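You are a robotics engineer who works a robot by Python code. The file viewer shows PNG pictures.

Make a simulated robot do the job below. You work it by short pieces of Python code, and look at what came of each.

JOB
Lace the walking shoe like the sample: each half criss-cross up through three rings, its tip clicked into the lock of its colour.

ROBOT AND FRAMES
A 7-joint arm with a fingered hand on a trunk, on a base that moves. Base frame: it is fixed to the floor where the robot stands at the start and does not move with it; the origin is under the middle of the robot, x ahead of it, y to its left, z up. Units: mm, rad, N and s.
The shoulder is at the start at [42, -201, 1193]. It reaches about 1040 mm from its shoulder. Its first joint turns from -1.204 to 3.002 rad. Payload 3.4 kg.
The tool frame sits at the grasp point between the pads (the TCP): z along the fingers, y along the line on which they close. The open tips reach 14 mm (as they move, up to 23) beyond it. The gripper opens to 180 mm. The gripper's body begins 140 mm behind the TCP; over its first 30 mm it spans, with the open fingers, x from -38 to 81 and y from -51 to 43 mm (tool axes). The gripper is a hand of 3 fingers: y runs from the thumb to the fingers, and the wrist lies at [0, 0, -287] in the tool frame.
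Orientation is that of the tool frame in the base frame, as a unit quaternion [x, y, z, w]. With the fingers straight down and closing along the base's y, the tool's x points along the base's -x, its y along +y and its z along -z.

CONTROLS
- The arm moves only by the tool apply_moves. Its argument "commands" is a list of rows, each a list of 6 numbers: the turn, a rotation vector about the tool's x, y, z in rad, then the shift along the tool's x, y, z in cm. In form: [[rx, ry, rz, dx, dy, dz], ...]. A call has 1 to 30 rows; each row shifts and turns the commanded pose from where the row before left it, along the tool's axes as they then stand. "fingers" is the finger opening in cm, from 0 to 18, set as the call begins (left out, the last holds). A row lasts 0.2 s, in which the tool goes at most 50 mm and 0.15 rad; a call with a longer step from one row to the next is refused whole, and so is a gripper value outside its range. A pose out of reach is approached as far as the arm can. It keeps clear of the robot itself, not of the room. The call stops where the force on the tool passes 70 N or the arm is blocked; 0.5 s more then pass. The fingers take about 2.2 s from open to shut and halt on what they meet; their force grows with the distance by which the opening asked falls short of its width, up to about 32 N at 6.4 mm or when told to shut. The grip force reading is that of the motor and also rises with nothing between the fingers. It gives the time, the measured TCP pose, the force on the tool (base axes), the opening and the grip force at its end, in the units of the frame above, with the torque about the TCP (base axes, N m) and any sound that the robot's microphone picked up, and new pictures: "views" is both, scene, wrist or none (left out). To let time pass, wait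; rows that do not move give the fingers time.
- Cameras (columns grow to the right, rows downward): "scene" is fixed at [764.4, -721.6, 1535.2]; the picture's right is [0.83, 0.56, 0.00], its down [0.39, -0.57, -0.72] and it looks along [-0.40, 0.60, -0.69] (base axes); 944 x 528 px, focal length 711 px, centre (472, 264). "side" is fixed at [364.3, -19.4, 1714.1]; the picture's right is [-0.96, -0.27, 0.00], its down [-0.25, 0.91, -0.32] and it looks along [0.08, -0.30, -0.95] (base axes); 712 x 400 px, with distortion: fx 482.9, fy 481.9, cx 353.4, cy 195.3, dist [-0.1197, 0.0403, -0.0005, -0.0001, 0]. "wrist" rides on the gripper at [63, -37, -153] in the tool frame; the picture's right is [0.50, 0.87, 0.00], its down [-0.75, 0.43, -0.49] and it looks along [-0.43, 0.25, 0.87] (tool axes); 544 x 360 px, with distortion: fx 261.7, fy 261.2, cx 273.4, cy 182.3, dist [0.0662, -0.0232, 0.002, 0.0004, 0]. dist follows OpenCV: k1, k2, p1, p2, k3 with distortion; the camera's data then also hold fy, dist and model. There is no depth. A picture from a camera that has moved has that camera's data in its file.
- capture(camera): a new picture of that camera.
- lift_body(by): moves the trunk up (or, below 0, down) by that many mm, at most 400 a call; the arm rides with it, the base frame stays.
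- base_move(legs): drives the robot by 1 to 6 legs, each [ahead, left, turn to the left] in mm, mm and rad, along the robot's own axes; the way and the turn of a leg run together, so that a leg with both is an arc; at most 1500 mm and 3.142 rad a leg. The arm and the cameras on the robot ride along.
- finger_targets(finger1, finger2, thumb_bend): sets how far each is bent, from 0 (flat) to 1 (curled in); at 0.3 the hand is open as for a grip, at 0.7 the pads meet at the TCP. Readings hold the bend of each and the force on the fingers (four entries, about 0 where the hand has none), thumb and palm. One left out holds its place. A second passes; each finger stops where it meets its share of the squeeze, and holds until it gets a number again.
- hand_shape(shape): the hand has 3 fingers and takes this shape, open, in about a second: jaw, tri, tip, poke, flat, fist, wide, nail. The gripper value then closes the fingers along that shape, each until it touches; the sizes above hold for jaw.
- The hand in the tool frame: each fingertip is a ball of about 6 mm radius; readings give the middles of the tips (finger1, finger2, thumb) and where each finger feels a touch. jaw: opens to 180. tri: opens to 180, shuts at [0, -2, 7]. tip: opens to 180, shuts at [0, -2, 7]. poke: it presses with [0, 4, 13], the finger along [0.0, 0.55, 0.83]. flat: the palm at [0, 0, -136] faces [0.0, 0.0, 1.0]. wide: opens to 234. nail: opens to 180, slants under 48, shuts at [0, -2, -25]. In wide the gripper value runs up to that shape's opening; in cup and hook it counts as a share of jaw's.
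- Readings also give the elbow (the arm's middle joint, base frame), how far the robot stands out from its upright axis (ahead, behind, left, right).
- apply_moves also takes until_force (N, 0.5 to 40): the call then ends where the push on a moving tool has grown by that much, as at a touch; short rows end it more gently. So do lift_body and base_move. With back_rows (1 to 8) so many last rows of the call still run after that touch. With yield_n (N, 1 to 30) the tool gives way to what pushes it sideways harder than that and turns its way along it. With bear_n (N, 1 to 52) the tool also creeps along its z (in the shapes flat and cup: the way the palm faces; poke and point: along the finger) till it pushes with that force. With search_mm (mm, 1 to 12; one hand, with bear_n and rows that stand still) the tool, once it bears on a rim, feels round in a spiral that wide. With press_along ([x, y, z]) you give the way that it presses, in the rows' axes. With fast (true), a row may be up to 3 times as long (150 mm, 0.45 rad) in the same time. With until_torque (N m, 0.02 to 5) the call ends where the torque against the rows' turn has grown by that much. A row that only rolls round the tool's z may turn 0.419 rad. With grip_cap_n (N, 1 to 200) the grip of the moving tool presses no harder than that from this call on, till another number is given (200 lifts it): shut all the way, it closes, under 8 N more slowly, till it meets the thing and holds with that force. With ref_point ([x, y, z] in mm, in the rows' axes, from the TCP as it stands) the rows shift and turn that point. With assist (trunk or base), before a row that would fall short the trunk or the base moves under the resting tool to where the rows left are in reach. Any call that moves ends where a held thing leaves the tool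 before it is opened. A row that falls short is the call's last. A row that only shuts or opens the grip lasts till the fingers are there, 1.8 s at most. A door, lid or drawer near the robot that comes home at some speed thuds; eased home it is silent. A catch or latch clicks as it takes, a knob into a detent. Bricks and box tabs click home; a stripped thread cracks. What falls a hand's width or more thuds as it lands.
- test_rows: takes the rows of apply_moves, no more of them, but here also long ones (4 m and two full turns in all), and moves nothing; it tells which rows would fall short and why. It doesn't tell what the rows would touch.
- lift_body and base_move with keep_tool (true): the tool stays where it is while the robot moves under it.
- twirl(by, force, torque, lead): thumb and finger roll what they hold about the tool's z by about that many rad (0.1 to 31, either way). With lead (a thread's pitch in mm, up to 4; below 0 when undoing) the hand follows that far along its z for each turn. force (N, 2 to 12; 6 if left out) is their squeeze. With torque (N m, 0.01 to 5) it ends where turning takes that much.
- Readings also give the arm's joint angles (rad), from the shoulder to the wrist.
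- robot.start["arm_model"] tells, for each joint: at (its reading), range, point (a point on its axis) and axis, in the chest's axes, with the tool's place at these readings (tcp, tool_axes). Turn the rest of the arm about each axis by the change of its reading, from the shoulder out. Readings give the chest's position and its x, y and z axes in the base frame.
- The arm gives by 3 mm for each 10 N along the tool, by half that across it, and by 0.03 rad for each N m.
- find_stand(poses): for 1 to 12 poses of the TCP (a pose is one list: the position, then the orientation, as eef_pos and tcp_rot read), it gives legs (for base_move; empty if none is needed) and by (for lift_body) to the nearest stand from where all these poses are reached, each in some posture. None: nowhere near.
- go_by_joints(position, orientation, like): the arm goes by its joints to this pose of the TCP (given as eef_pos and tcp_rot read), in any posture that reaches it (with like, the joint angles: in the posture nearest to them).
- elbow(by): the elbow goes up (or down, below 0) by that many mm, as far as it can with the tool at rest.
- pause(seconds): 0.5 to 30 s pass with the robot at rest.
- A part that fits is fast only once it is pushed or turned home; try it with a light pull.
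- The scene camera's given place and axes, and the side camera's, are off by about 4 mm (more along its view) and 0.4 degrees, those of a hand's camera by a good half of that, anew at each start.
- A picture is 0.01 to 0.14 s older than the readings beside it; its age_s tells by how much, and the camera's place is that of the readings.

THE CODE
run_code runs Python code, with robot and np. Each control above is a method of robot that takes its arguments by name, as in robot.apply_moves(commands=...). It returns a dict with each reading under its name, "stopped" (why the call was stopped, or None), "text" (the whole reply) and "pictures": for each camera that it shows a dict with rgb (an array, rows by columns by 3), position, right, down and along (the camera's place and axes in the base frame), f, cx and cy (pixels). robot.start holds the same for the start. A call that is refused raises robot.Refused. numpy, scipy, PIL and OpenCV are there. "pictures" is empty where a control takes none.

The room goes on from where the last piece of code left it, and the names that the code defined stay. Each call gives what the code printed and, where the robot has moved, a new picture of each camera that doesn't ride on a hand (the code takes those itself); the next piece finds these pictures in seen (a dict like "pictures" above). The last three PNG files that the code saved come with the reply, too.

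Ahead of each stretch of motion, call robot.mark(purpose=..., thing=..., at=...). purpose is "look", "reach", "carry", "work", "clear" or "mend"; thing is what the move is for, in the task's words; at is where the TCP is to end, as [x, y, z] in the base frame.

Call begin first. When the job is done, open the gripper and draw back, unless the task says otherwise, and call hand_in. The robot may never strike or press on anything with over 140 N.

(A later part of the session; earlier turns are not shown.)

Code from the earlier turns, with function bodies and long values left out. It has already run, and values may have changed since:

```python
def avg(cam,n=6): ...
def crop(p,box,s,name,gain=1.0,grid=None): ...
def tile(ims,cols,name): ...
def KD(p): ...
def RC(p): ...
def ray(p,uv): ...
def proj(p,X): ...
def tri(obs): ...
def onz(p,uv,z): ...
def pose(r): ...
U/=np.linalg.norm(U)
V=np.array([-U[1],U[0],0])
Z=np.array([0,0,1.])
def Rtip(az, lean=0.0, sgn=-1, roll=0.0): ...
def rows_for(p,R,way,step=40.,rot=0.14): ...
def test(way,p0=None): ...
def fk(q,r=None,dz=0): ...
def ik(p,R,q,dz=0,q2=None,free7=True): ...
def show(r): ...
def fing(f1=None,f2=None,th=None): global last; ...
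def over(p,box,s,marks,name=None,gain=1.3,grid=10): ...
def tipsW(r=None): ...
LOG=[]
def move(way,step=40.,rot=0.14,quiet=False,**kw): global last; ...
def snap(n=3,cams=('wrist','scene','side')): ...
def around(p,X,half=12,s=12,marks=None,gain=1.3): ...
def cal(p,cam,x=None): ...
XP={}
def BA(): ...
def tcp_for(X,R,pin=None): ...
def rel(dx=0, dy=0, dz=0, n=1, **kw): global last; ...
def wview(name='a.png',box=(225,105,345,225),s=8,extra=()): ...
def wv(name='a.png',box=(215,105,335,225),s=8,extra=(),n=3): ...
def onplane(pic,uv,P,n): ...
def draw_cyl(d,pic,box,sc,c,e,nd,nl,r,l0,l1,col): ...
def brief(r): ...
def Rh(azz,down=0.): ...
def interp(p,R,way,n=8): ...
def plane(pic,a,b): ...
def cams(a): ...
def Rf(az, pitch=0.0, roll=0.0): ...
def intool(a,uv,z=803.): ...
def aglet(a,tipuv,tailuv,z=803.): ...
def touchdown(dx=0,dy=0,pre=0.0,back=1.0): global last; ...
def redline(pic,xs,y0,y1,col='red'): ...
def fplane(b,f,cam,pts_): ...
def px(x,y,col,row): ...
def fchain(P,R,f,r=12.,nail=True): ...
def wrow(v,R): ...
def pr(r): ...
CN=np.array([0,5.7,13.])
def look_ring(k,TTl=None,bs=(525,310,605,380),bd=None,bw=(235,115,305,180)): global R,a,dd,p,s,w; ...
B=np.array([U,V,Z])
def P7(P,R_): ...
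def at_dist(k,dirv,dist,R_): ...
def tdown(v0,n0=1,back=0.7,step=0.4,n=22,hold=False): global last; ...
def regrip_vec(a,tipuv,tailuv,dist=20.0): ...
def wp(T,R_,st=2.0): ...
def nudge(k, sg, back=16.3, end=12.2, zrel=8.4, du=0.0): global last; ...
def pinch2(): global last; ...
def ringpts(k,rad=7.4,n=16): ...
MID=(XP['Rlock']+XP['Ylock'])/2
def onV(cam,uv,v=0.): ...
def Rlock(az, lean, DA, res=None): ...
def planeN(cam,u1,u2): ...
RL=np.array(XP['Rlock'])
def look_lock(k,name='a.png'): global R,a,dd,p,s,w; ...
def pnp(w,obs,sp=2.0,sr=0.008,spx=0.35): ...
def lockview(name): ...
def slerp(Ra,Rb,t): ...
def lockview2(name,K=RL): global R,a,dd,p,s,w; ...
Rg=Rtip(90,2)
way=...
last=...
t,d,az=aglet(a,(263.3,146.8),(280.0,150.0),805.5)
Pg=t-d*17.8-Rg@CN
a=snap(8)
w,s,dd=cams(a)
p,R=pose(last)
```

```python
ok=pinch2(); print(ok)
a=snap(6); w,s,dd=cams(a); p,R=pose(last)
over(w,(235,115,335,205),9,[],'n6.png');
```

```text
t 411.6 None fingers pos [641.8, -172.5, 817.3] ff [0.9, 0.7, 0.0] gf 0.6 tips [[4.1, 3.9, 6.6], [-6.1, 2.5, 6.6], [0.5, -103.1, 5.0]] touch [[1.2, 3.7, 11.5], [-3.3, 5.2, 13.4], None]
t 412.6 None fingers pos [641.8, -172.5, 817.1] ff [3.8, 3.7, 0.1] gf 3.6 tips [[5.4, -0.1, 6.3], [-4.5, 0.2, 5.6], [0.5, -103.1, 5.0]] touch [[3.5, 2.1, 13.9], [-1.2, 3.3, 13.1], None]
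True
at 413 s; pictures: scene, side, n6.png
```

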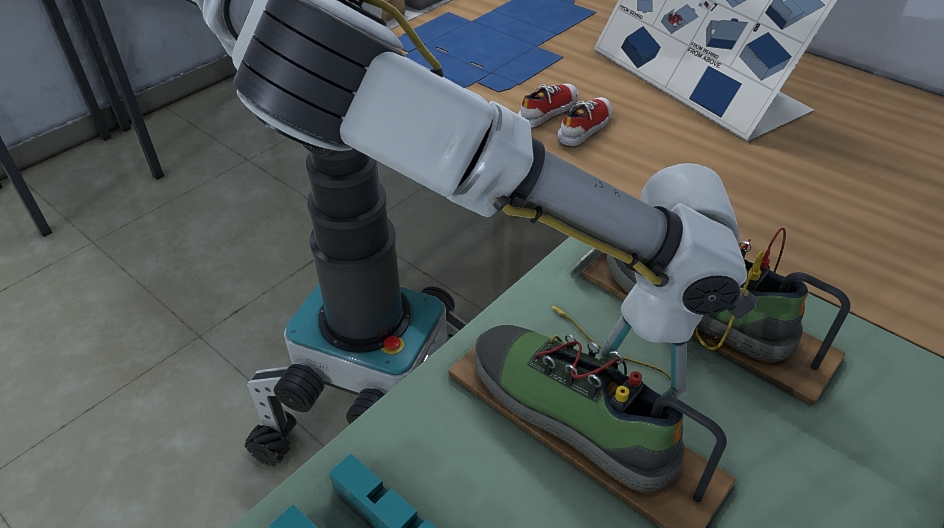

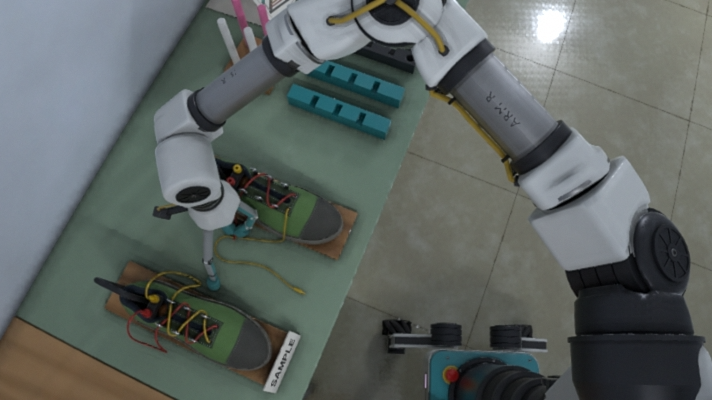

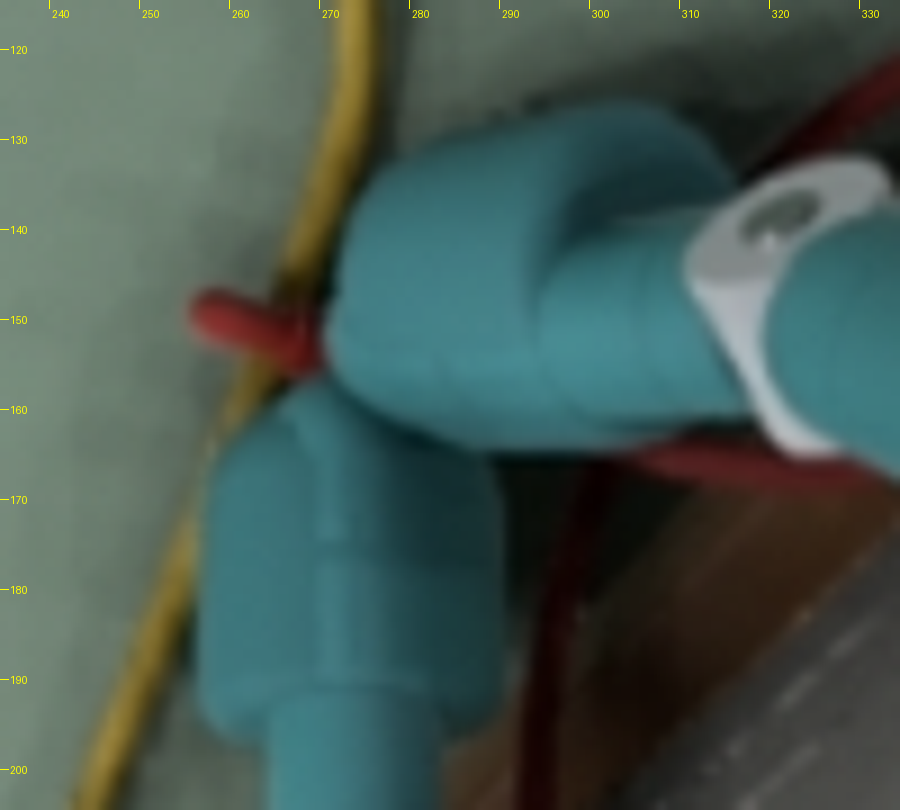

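```python
robot.mark(purpose='carry',thing='red lace tip to the red lock',at=[float(x) for x in RL+Z*20-V*8])
p,R=pose(last)
way=[(p+Z*14+V*2,R,7),(np.array([643,-169,880.]),Rtip(90,3),22),(np.array([646,-174,968.]),Rtip(80,8),30),(np.array([660,-186,995.]),Rtip(10,5),30),(np.array([668,-200,990.]),Rtip(-65,0),30)]
test([(x[0],x[1]) for x in way])
move(way,quiet=True); pr(last)
def look_hand(name):
    global a,w,s,dd,p,R
    a=snap(8); w,s,dd=cams(a); p,R=pose(last)
    T_=p+R@np.array([0,-8,15.]); us=proj(s,T_).astype(int); ud=proj(dd,T_).astype(int)
    tile([crop(a['scene'],(us[0]-25,us[1]-25,us[0]+25,us[1]+25),16,None,1.5,5),crop(a['wrist'],(240,120,300,180),13.3,None,1.3,5),crop(a['side'],(ud[0]-20,ud[1]-20,ud[0]+20,ud[1]+20),20,None,1.5,5),crop(a['side'],(170,140,300,270),6,None,1.4,20)],2,name)
look_hand('n7.png')
```

```text
every row is in reach
fingertips at the last pose, as now bent (base frame): [[663.0, -203.0, 985.0], [672.0, -199.0, 986.0], [712.0, -294.0, 987.0]]
  err [0.5 1.  1.9] [-0.27  0.17  0.29]
t 418.8 None fingers pos [668.5, -199.0, 991.9] ff [3.5, 3.6, 0.1] gf 3.6 tips [[5.4, -0.1, 6.3], [-4.6, 2.9, 6.4], [0.5, -103.1, 5.0]] touch [[3.3, 2.4, 13.6], [-0.8, 3.0, 13.1], None]
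at 419 s; pictures: scene, side, n7.png
```

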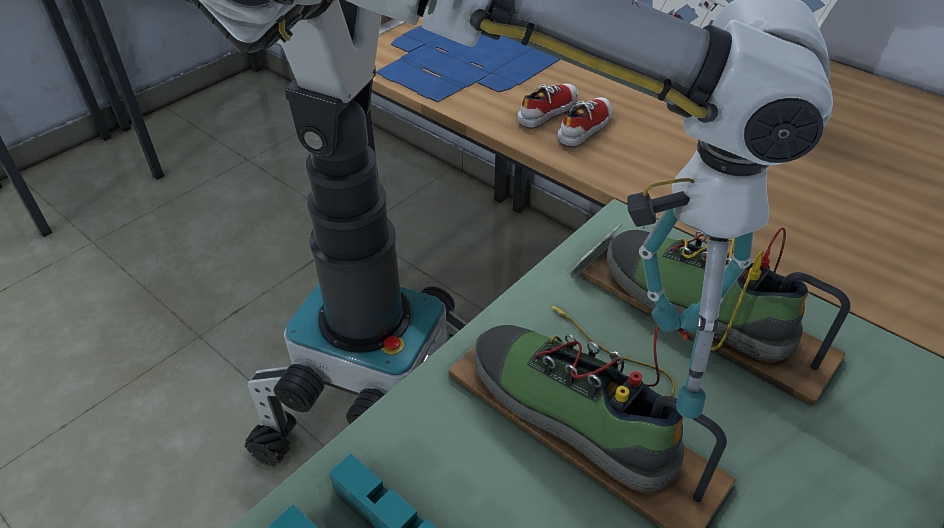

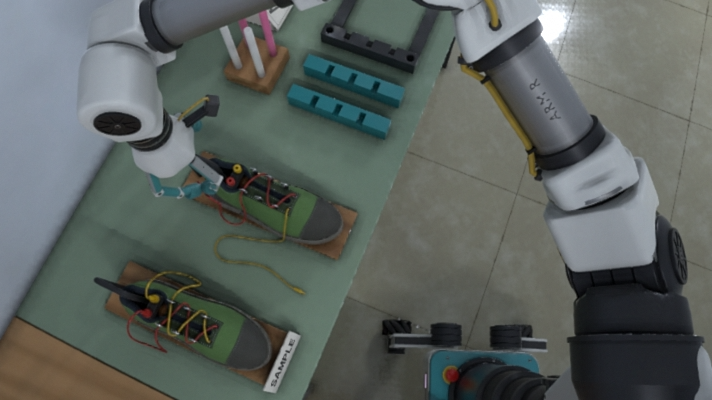

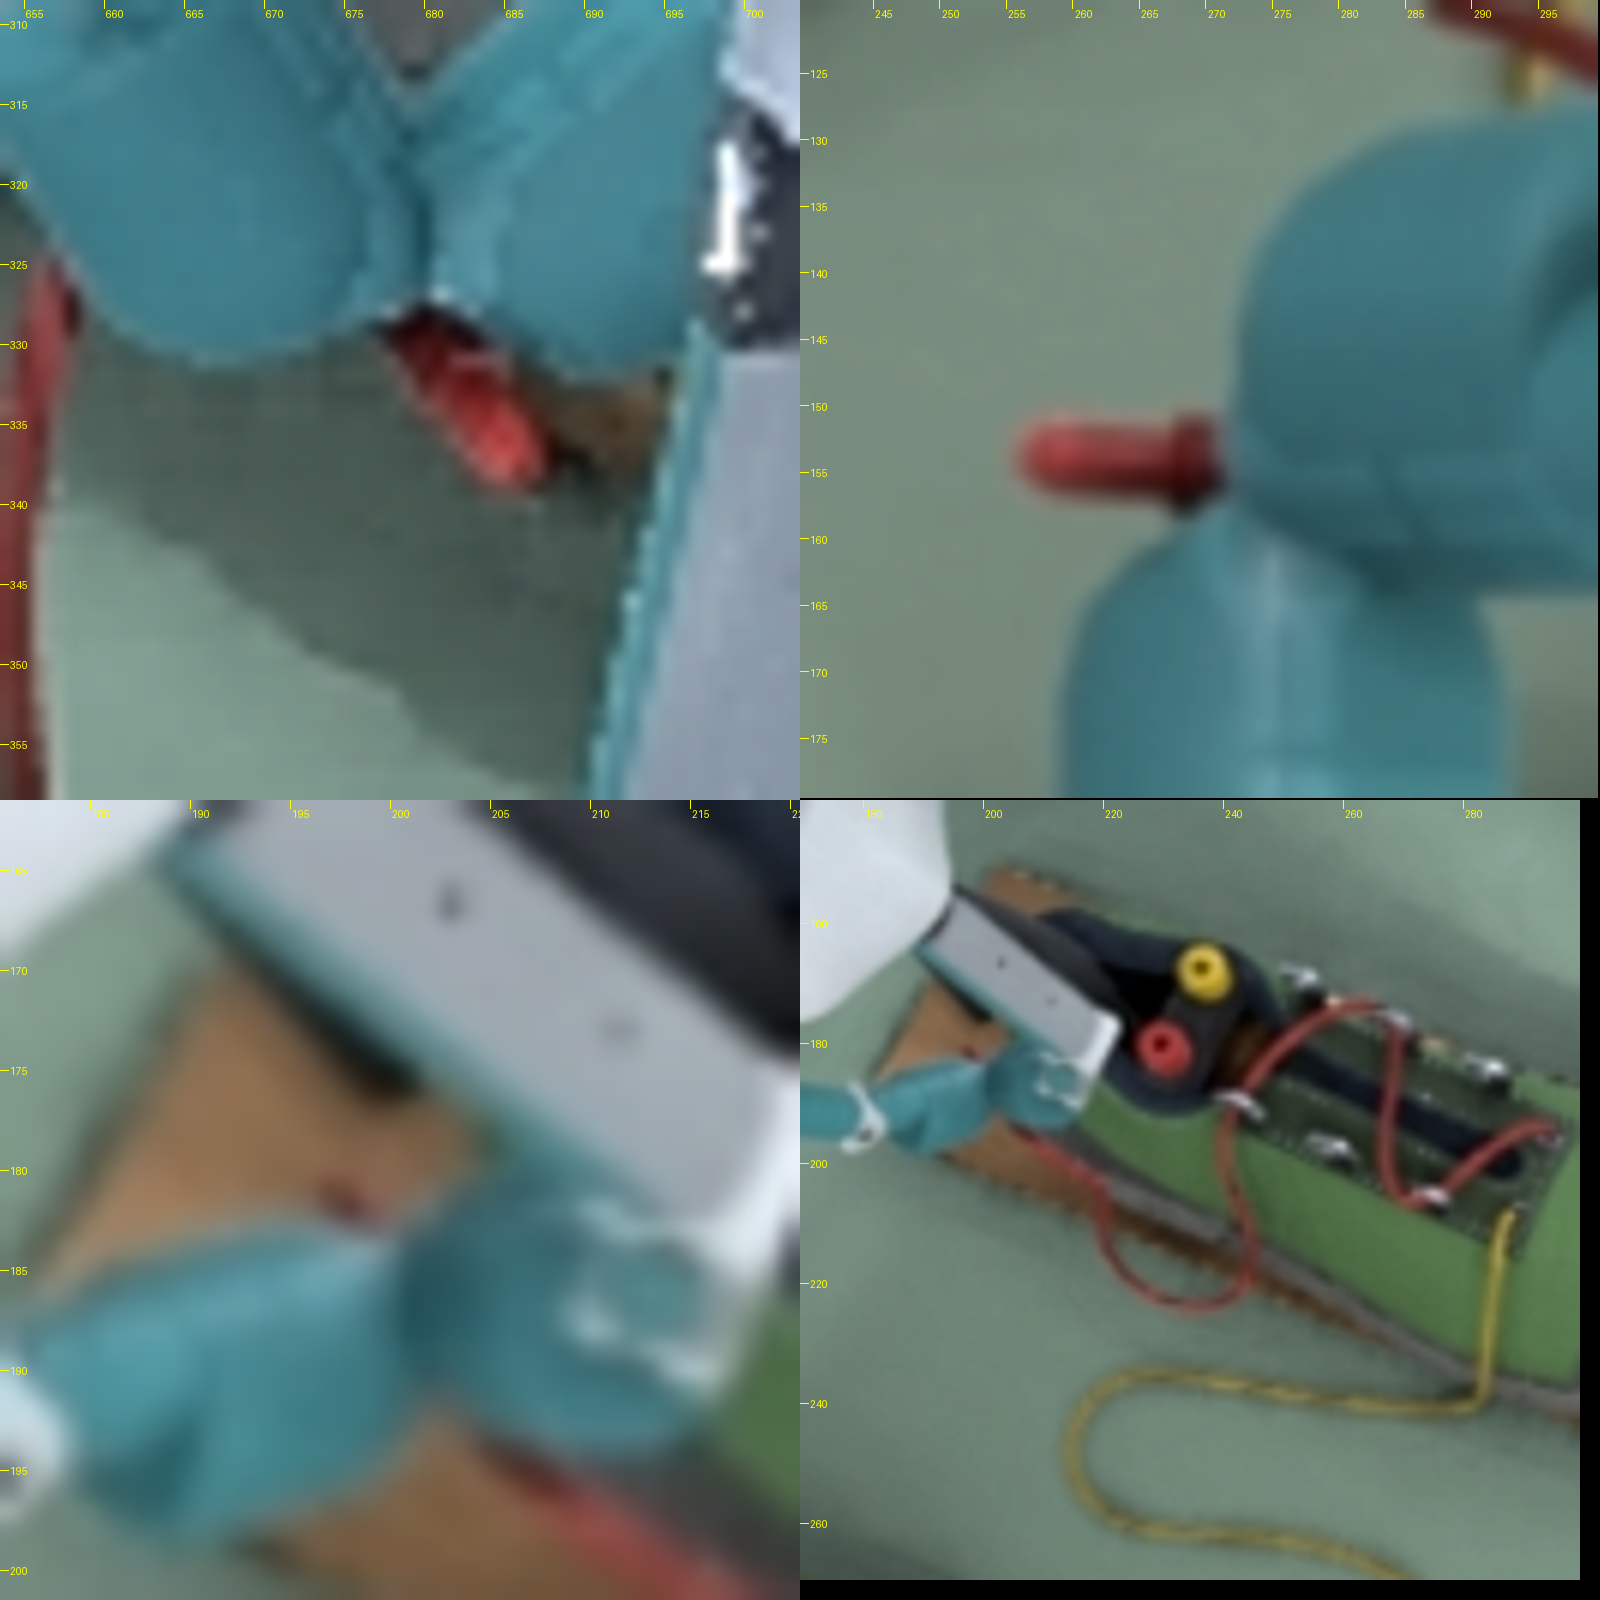

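```python
Xt,res=tri([(w,(258.6,153.7)),(s,(685.0,336.6))]); t1=R.T@(Xt-p); print('tipball',t1,res)
Xt3,res=tri([(w,(258.6,153.7)),(s,(685.0,336.6)),(dd,(197.8,181.8))]); print('tipball3',R.T@(Xt3-p),res)
Xs,res=tri([(w,(267.5,154.3)),(s,(681.8,332.6))]); t2=R.T@(Xs-p); print('shoulder',t2,res)
dA=np.cross(planeN(w,(258.6,153.7),(270.0,154.5)),planeN(s,(685.0,336.6),(679.5,329.5))); dA=R.T@dA/np.linalg.norm(dA); dA*=-np.sign(dA[1]); print(dA)
c_=np.array([1.2,2.7,14.0]); print((t1-c_)/np.linalg.norm(t1-c_),np.linalg.norm(t1-c_))
```

```text
tipball [ -5.04 -10.88  14.15] [array([-0.05,  0.15]), array([-0.1 ,  0.03])]
tipball3 [ -5.5  -10.17  15.32] [array([0.62, 0.49]), array([0.07, 0.3 ]), array([ 0.07, -0.2 ])]
shoulder [-2.45 -5.23 14.85] [array([ 0.03, -0.08]), array([ 0.06, -0.02])]
[-0.3  -0.91 -0.29]
[-0.42 -0.91  0.01] 14.944483985882155
at 419 s; pictures: none, as the robot has not moved
```

```python
DA=np.array([-0.41,-0.91,0.02]); DA/=np.linalg.norm(DA); TB=np.array([-5.2,-10.6,14.6]); TT=TB+2*DA
for az_ in (-97,-90,-85):
    Rk=Rlock(az_,-66,DA); dW=Rk@DA; Pk=RL-Z*2-Rk@TB
    print(az_,'aglet',B@dW,'thumb',B@(Pk+Rk@np.array([0,-138,-15])-MID),'wrist',Pk+Rk@np.array([0,0,-287]),'DIP2',B@(Pk+Rk@np.array([-27,15.5,-23])-MID),'barrel2',B@(Pk+Rk@np.array([-20,12,-6])-MID))
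```

```text
-97 aglet [ 0.   -0.35 -0.94] thumb [-50.44 -66.02 -93.37] wrist [ 666.75 -513.15 1042.8 ] DIP2 [ 36.75 -10.83  23.71] barrel2 [26.01  3.27 17.7 ]
-90 aglet [ 0.04 -0.35 -0.94] thumb [-40.45 -71.58 -93.37] wrist [ 700.2  -508.66 1042.8 ] DIP2 [39.36 -6.17 23.71] barrel2 [26.99  6.51 17.7 ]
-85 aglet [ 0.07 -0.34 -0.94] thumb [-32.94 -74.78 -93.37] wrist [ 723.64 -502.97 1042.8 ] DIP2 [40.87 -2.67 23.71] barrel2 [27.44  8.89 17.7 ]
at 419 s; pictures: none, as the robot has not moved
```

```python
def Rlock2(az,lean,DA,frac): return slerp(Rtip(az,lean),Rlock(az,lean,DA),frac)
for az_,ln,fr in ((-99,-61,0.6),(-102,-63,0.6),(-104,-64,0.5),(-104,-66,0.4)):
    Rk=Rlock2(az_,ln,DA,fr); dW=Rk@DA; Pk=RL-Z*2-Rk@TB
    print(az_,ln,fr,'aglet',B@dW,round(np.degrees(np.arccos(-dW[2]))),'thumb',B@(Pk+Rk@np.array([0,-138,-15])-MID),'wrist',Pk+Rk@np.array([0,0,-287]),'barrel2',B@(Pk+Rk@np.array([-20,12,-6])-MID),'ball',B@(Pk+Rk@np.array([-5,1.5,6.3])-RL))
for uv,z in (((560,445),812),((580,460),812),((540,432),812),((560,432),828),((580,444),828)): print(uv,B@(onz(s,uv,z)-MID))
```

```text
-99 -61 0.6 aglet [ 0.15 -0.43 -0.89] 27 thumb [-35.06 -73.63 -93.67] wrist [ 644.2  -498.91 1072.36] barrel2 [22.22  5.05 22.56] ball [ 3.83 -1.52 12.08]
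-102 -63 0.6 aglet [ 0.13 -0.41 -0.9 ] 26 thumb [-39.68 -68.21 -96.69] wrist [ 626.35 -502.91 1063.75] barrel2 [21.51  2.88 22.4 ] ball [ 3.62 -2.22 12.04]
-104 -64 0.5 aglet [ 0.16 -0.4  -0.9 ] 26 thumb [-38.04 -65.55 -99.55] wrist [ 608.81 -502.56 1060.77] barrel2 [19.87  1.77 23.3 ] ball [ 2.83 -2.52 12.18]
-104 -66 0.4 aglet [ 0.21 -0.38 -0.9 ] 26 thumb [ -33.38  -62.5  -103.58] wrist [ 599.43 -505.15 1052.7 ] barrel2 [18.46  0.92 23.98] ball [ 2.07 -2.93 12.23]
(560, 445) [ -43.59  -45.85 -111.47]
(580, 460) [ -15.04  -46.52 -111.47]
(540, 432) [ -71.48  -47.31 -111.47]
(560, 432) [-48.87 -41.06 -95.47]
(580, 444) [-22.6  -38.79 -95.47]
at 419 s; pictures: none, as the robot has not moved
```

```python
Rk=Rlock2(-102,-63,DA,0.6); dW=Rk@DA
last=robot.finger_targets(thumb_bend=0.0); pr(last)
Rm=slerp(Rtip(-95,-10),Rk,0.42)
way=[(RL+Z*45+V*12-Rm@TB,Rm,20),(RL+Z*18-dW*4-Rk@TB,Rk,12),(RL-dW*6.5-Rk@TB,Rk,4)]
print('thumb mid',B@(way[0][0]+Rm@np.array([0,-135,-13])-MID))
test([(x[0],x[1]) for x in way]+[(RL-Z*3-Rk@TB,Rk)])
move(way[:1],rot=0.11,quiet=True); pr(last)
assert last['bend'][2]<0.08
move(way[1:],rot=0.11,quiet=True); pr(last); print(last['joint angles'])
def look_lock2(k,name):
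    global a,w,s,dd,p,R
    a=snap(8); w,s,dd=cams(a); p,R=pose(last); K=np.array(XP[k])
    T_=p+R@TB; print('ball-lock',B@(T_-K))
    mk=[(K+6.5*(np.cos(t)*U+np.sin(t)*V),0.2,(0,255,255)) for t in np.linspace(0,2*np.pi,12,endpoint=False)]+[(K,0.3,(0,255,255)),(T_,0.3),(T_-R@DA*7,0.3),(T_-R@DA*14,0.3)]
    us=proj(s,K).astype(int); ud=proj(dd,K).astype(int); uw=proj(w,K).astype(int)
    tile([over(s,(us[0]-25,us[1]-35,us[0]+25,us[1]+15),16,mk),over(dd,(ud[0]-18,ud[1]-20,ud[0]+18,ud[1]+16),22,mk),over(w,(uw[0]-22,uw[1]-22,uw[0]+28,uw[1]+28),16,mk),crop(a['wrist'],(0,0,544,360),1.47,None,1.2,50)],2,name)
look_lock2('Rlock','o1.png')
```

```text
t 420.4 None fingers pos [668.4, -198.7, 991.9] ff [2.7, 3.0, 0.0] gf 2.5 tips [[5.4, -0.1, 6.3], [-4.6, 2.9, 6.4], [0.1, -123.0, -4.6]] touch [[2.2, 1.7, 13.9], [-0.7, 4.6, 13.4], None]
thumb mid [-15.23 -94.45   2.76]
every row is in reach
fingertips at the last pose, as now bent (base frame): [[639.0, -239.0, 936.0], [649.0, -241.0, 935.0], [603.0, -300.0, 834.0]]
  err [-0.37 -0.67  0.87] [0.16 0.05 0.07]
t 422.6 None fingers pos [644.8, -224.5, 987.9] ff [2.8, 3.0, 0.0] gf 2.9 tips [[5.4, -0.1, 6.3], [-4.6, 2.9, 6.4], [0.0, -125.0, -5.8]] touch [[2.3, 1.7, 14.1], [-0.8, 3.7, 12.5], None]
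Traceback (most recent call last):
  File "code214", line 8, in <module>
    assert last['bend'][2]<0.08
           ^^^^^^^^^^^^^^^^^^^^
AssertionError
at 423 s; pictures: scene, side
```

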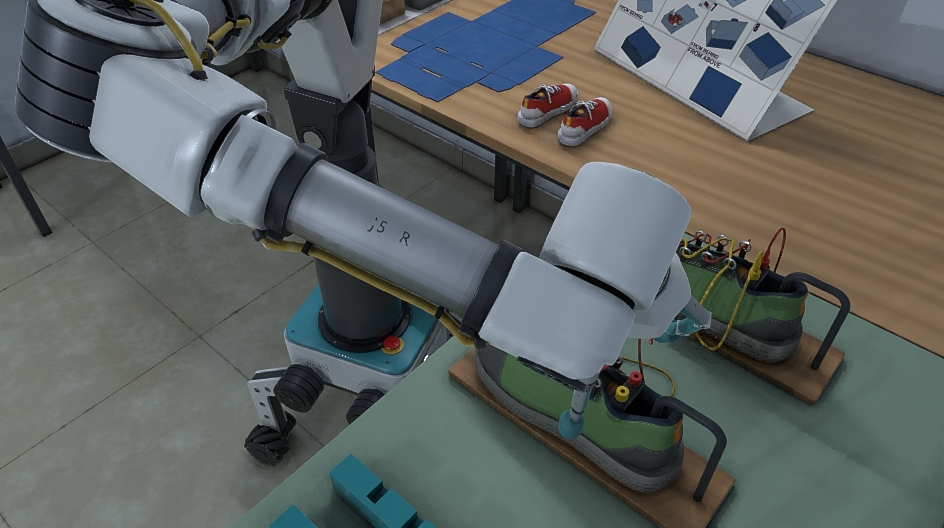

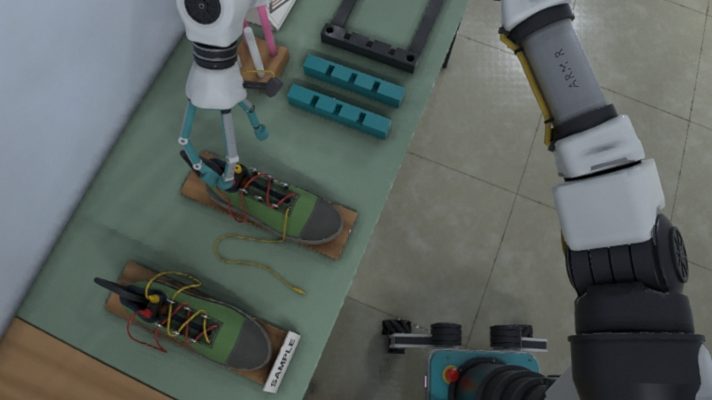

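```python
last=robot.finger_targets(thumb_bend=0.0); pr(last)
assert last['fingertips'][2][1]<-131
move(way[1:],rot=0.11,quiet=True); pr(last); print(last['joint angles'])
def look_lock2(k,name):
    global a,w,s,dd,p,R
    a=snap(8); w,s,dd=cams(a); p,R=pose(last); K=np.array(XP[k])
    T_=p+R@TB; print('ball-lock',B@(T_-K))
    mk=[(K+6.5*(np.cos(t)*U+np.sin(t)*V),0.2,(0,255,255)) for t in np.linspace(0,2*np.pi,12,endpoint=False)]+[(K,0.3,(0,255,255)),(T_,0.3),(T_-R@DA*7,0.3),(T_-R@DA*14,0.3)]
    us=proj(s,K).astype(int); ud=proj(dd,K).astype(int); uw=proj(w,K).astype(int)
    tile([over(s,(us[0]-25,us[1]-35,us[0]+25,us[1]+15),16,mk),over(dd,(ud[0]-18,ud[1]-20,ud[0]+18,ud[1]+16),22,mk),over(w,(uw[0]-22,uw[1]-22,uw[0]+28,uw[1]+28),16,mk),crop(a['wrist'],(0,0,544,360),1.47,None,1.2,50)],2,name)
look_lock2('Rlock','o1.png')
```

```text
t 423.7 None fingers pos [644.7, -224.4, 988.2] ff [2.8, 2.9, 0.0] gf 2.9 tips [[5.4, -0.1, 6.3], [-4.6, 2.9, 6.4], [-0.2, -138.1, -14.8]] touch [[3.8, 1.9, 13.7], [-1.3, 4.2, 13.5], None]
  err [ 0.93 -1.   -0.53] [-0.06 -0.29  0.15]
t 426.2 None fingers pos [644.9, -243.6, 945.8] ff [2.8, 3.0, 0.1] gf 3.2 tips [[5.4, -0.1, 6.3], [-4.6, 2.9, 6.4], [-0.2, -138.1, -14.8]] touch [[3.2, 2.3, 14.1], [-1.3, 4.2, 13.3], None]
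[-0.911, 1.932, 0.241, 1.349, 0.159, 1.19, 1.278]
ball-lock [0.23 1.77 5.34]
at 426 s; pictures: scene, side, o1.png
```

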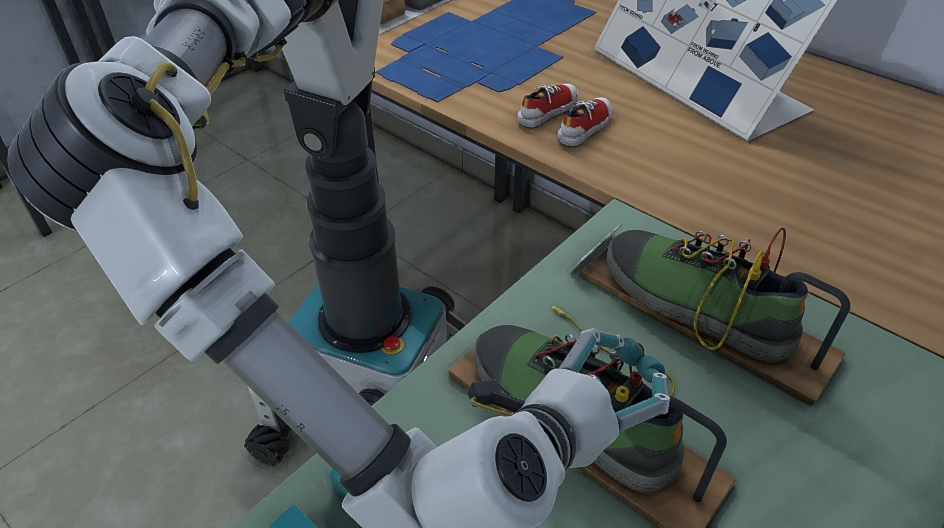

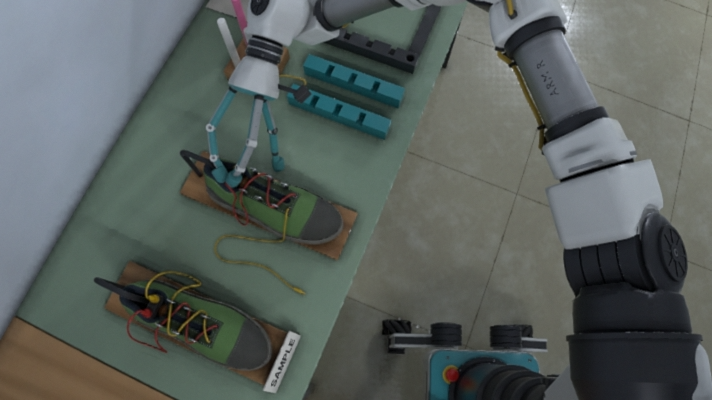

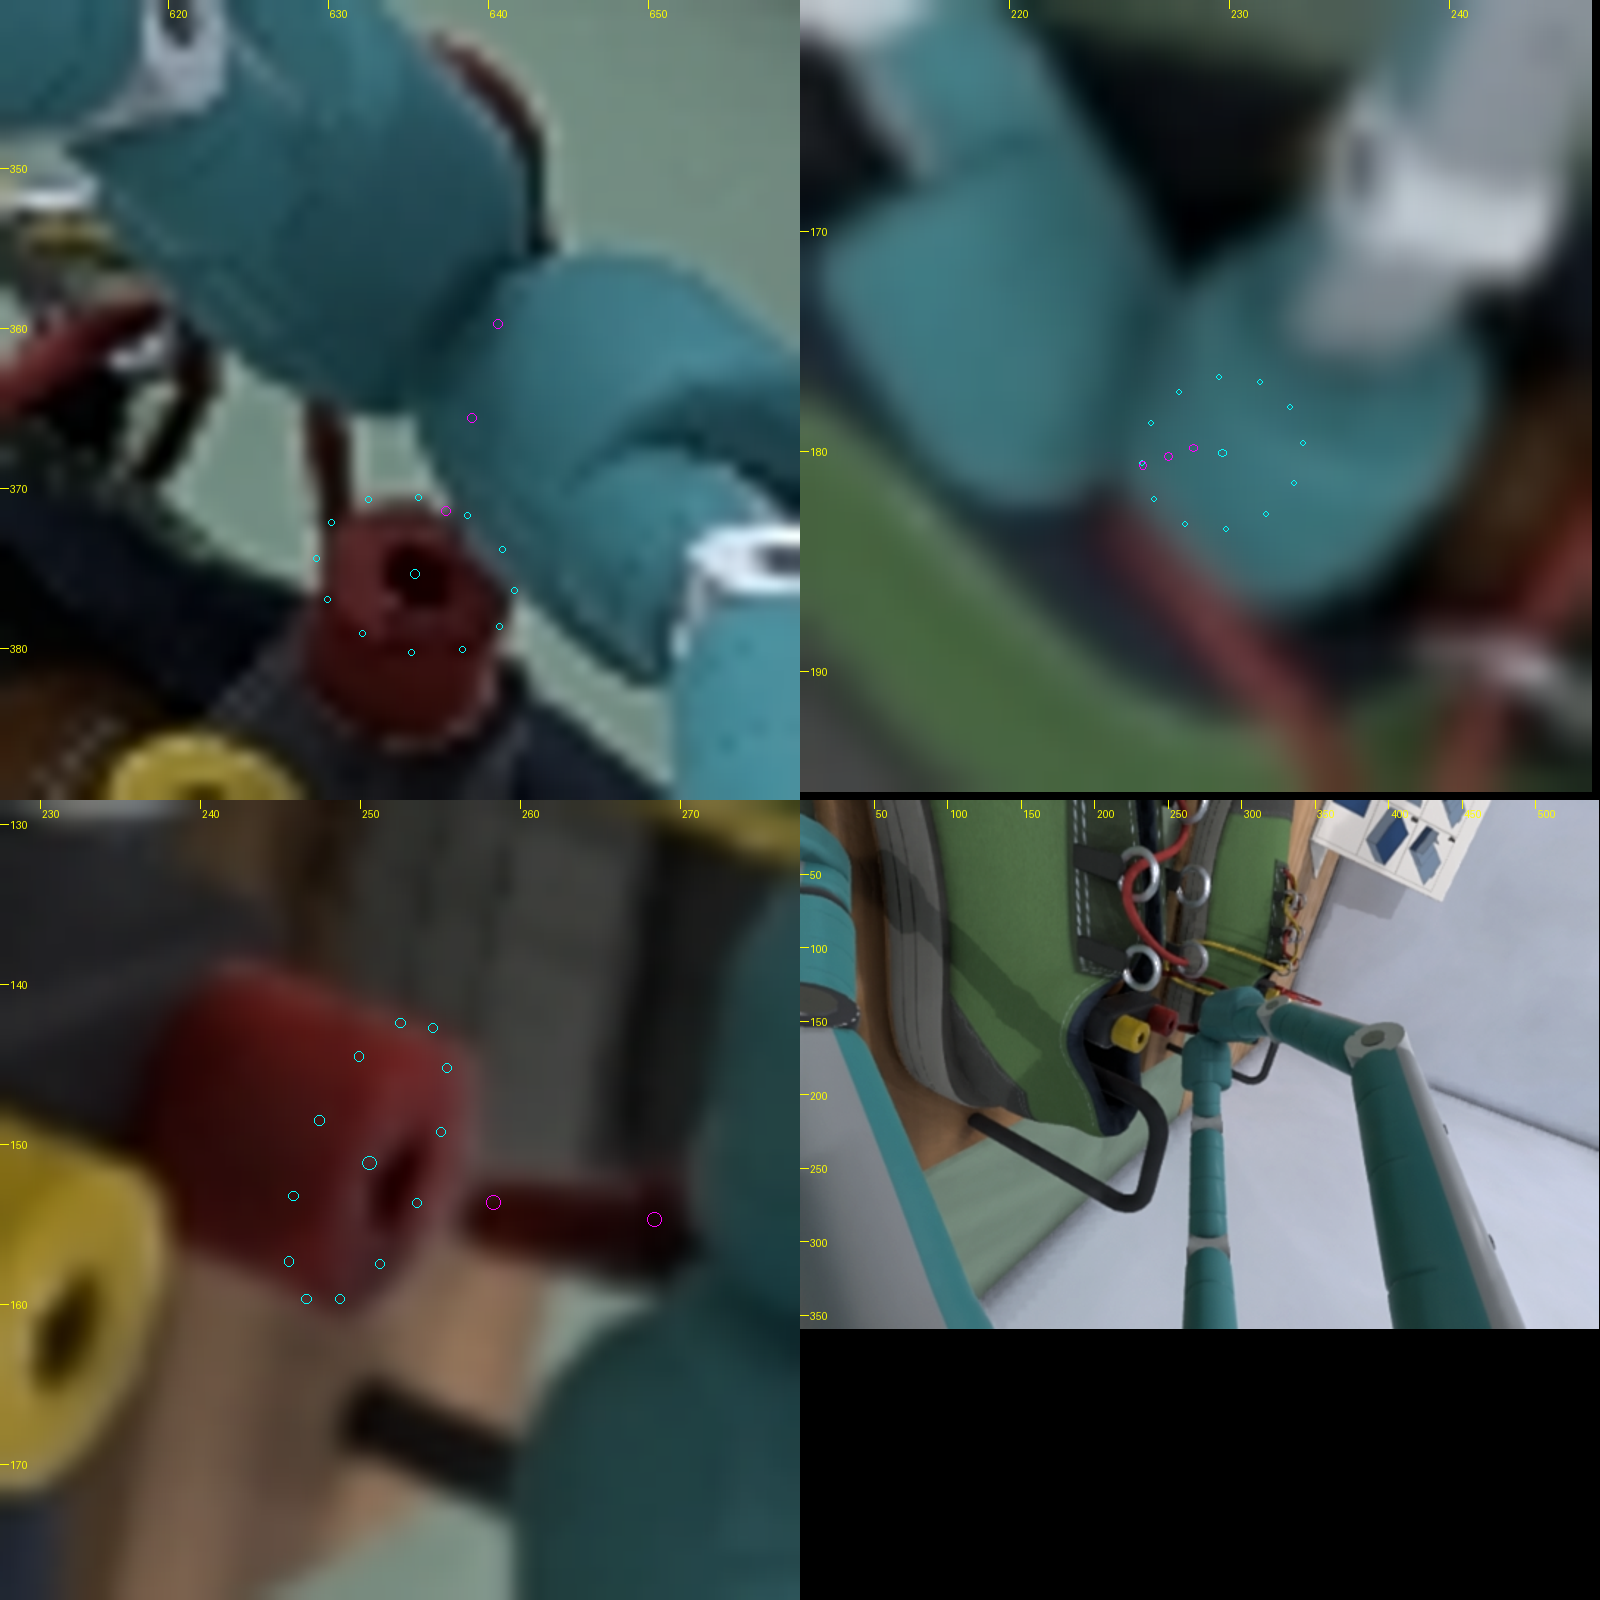

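```python
mk=[]
for k in ('R1','R2','R3','L1','L2','L3'): mk+= [(m[0],0.15,m[2]) for m in ringpts(k)]; print(k,proj(w,XP[k]))
for k in ('Rlock','Ylock'): mk.append((XP[k],0.2,(0,255,255))); print(k,proj(w,XP[k]))
w2=dict(w); w2['rgb']=np.clip(w['rgb']*1.5,0,255)
over(w2,(200,20,300,180),10,mk,'o2.png')
robot.capture(camera='wrist');
```

```text
R1 [218.34 -29.7 ]
R2 [225.4   48.82]
R3 [229.17 112.8 ]
L1 [261.69  -2.83]
L2 [264.72  57.01]
L3 [264.1  106.98]
Rlock [250.61 151.19]
Ylock [229.51 160.16]
at 426 s; pictures: o2.png
```

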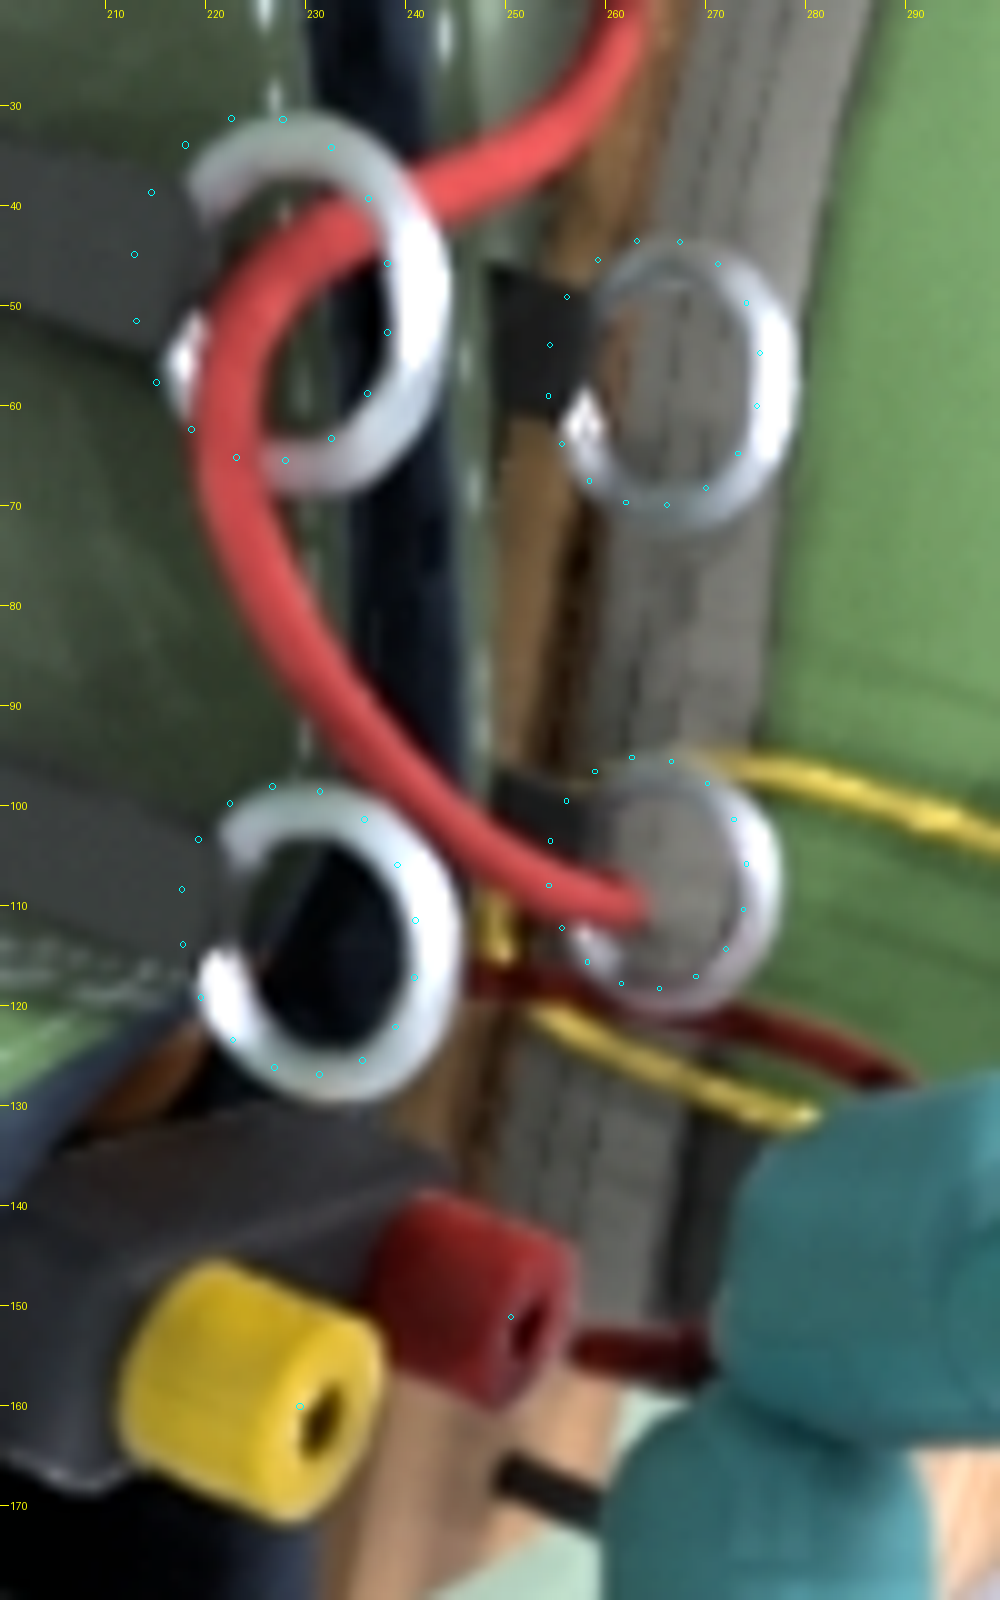

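```python
obs=dict(R3=(232.25,113.75),L3=(266.3,107.85),L2=(267.2,58.1),R2=(230.1,49.85),Rlock=(252.4,152.7),Ylock=(231.7,161.8))
c,Tf=pnp(w,obs)
tb=p+R@TB; o,v=ray(w,(259.2,154.6)); tb2=o+v*((tb-o)@v)
print('ball rel lock (nominal)',B@(tb2-RL),' (fitted)',B@(Tf(tb2)-RL),'ray',B@v, 'axis',B@(R@DA))
print(proj(s,Tf(tb2)))
crop(a['scene'],(625,362,648,385),36,'o3.png',2.5,2); robot.capture(camera='wrist');
```

```text
shift [ 0.55 -0.54 -3.19] rot [ 0.33 -0.41  0.43] res [ 0.2  0.2  0.1  0.4  0.3  0.1 -0.6 -0.1  0.  -0.2  0.1 -0.3]
ball rel lock (nominal) [0.68 1.9  6.05]  (fitted) [0.47 2.29 4.31] ray [ 0.36  0.86 -0.37] axis [ 0.14 -0.41 -0.9 ]
[637.64 371.84]
at 426 s; pictures: o3.png
```

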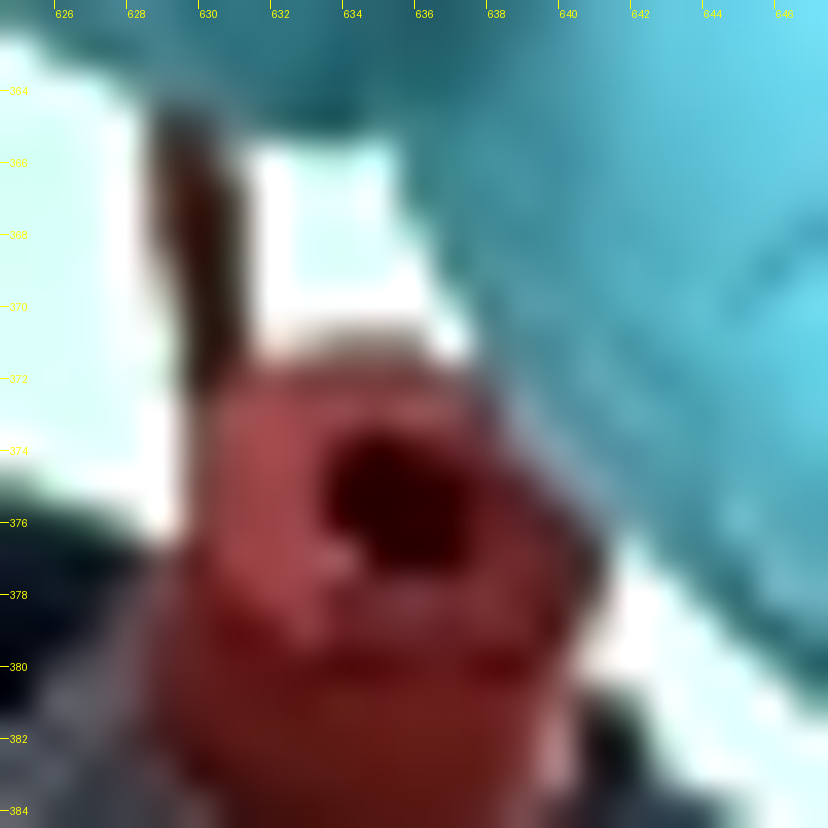

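```python
p,R=pose(last); P_a=p.copy()
rows=[wrow((-U*1.0-V*2.9-Z*0.3)/3,R)]*3+[wrow(-Z*0.5-V*0.14+U*0.04,R)]*11
last=robot.apply_moves(commands=rows,until_force=1.0); pr(last); print(B@np.array(last['force']))
look_lock2('Rlock','o4.png'); print(B@(p-P_a))
crop(a['wrist'],(236,136,286,176),20,'o5.png',2.6,5);
```

```text
t 428.0 stopped in row 7: the held thing left the tool; the commanded pose is now the measured one fingers pos [642.7, -247.5, 943.4] ff [0.1, 0.0, 0.0] gf 0.1 tips [[4.7, -0.4, 6.5], [-3.1, 2.0, 5.5], [-0.2, -138.1, -14.8]] touch None
[ 0.71 -0.01  0.3 ]
ball-lock [-1.47 -2.41  2.92]
[-1.71 -4.14 -2.4 ]
at 429 s; pictures: scene, side, o4.png, o5.png
```

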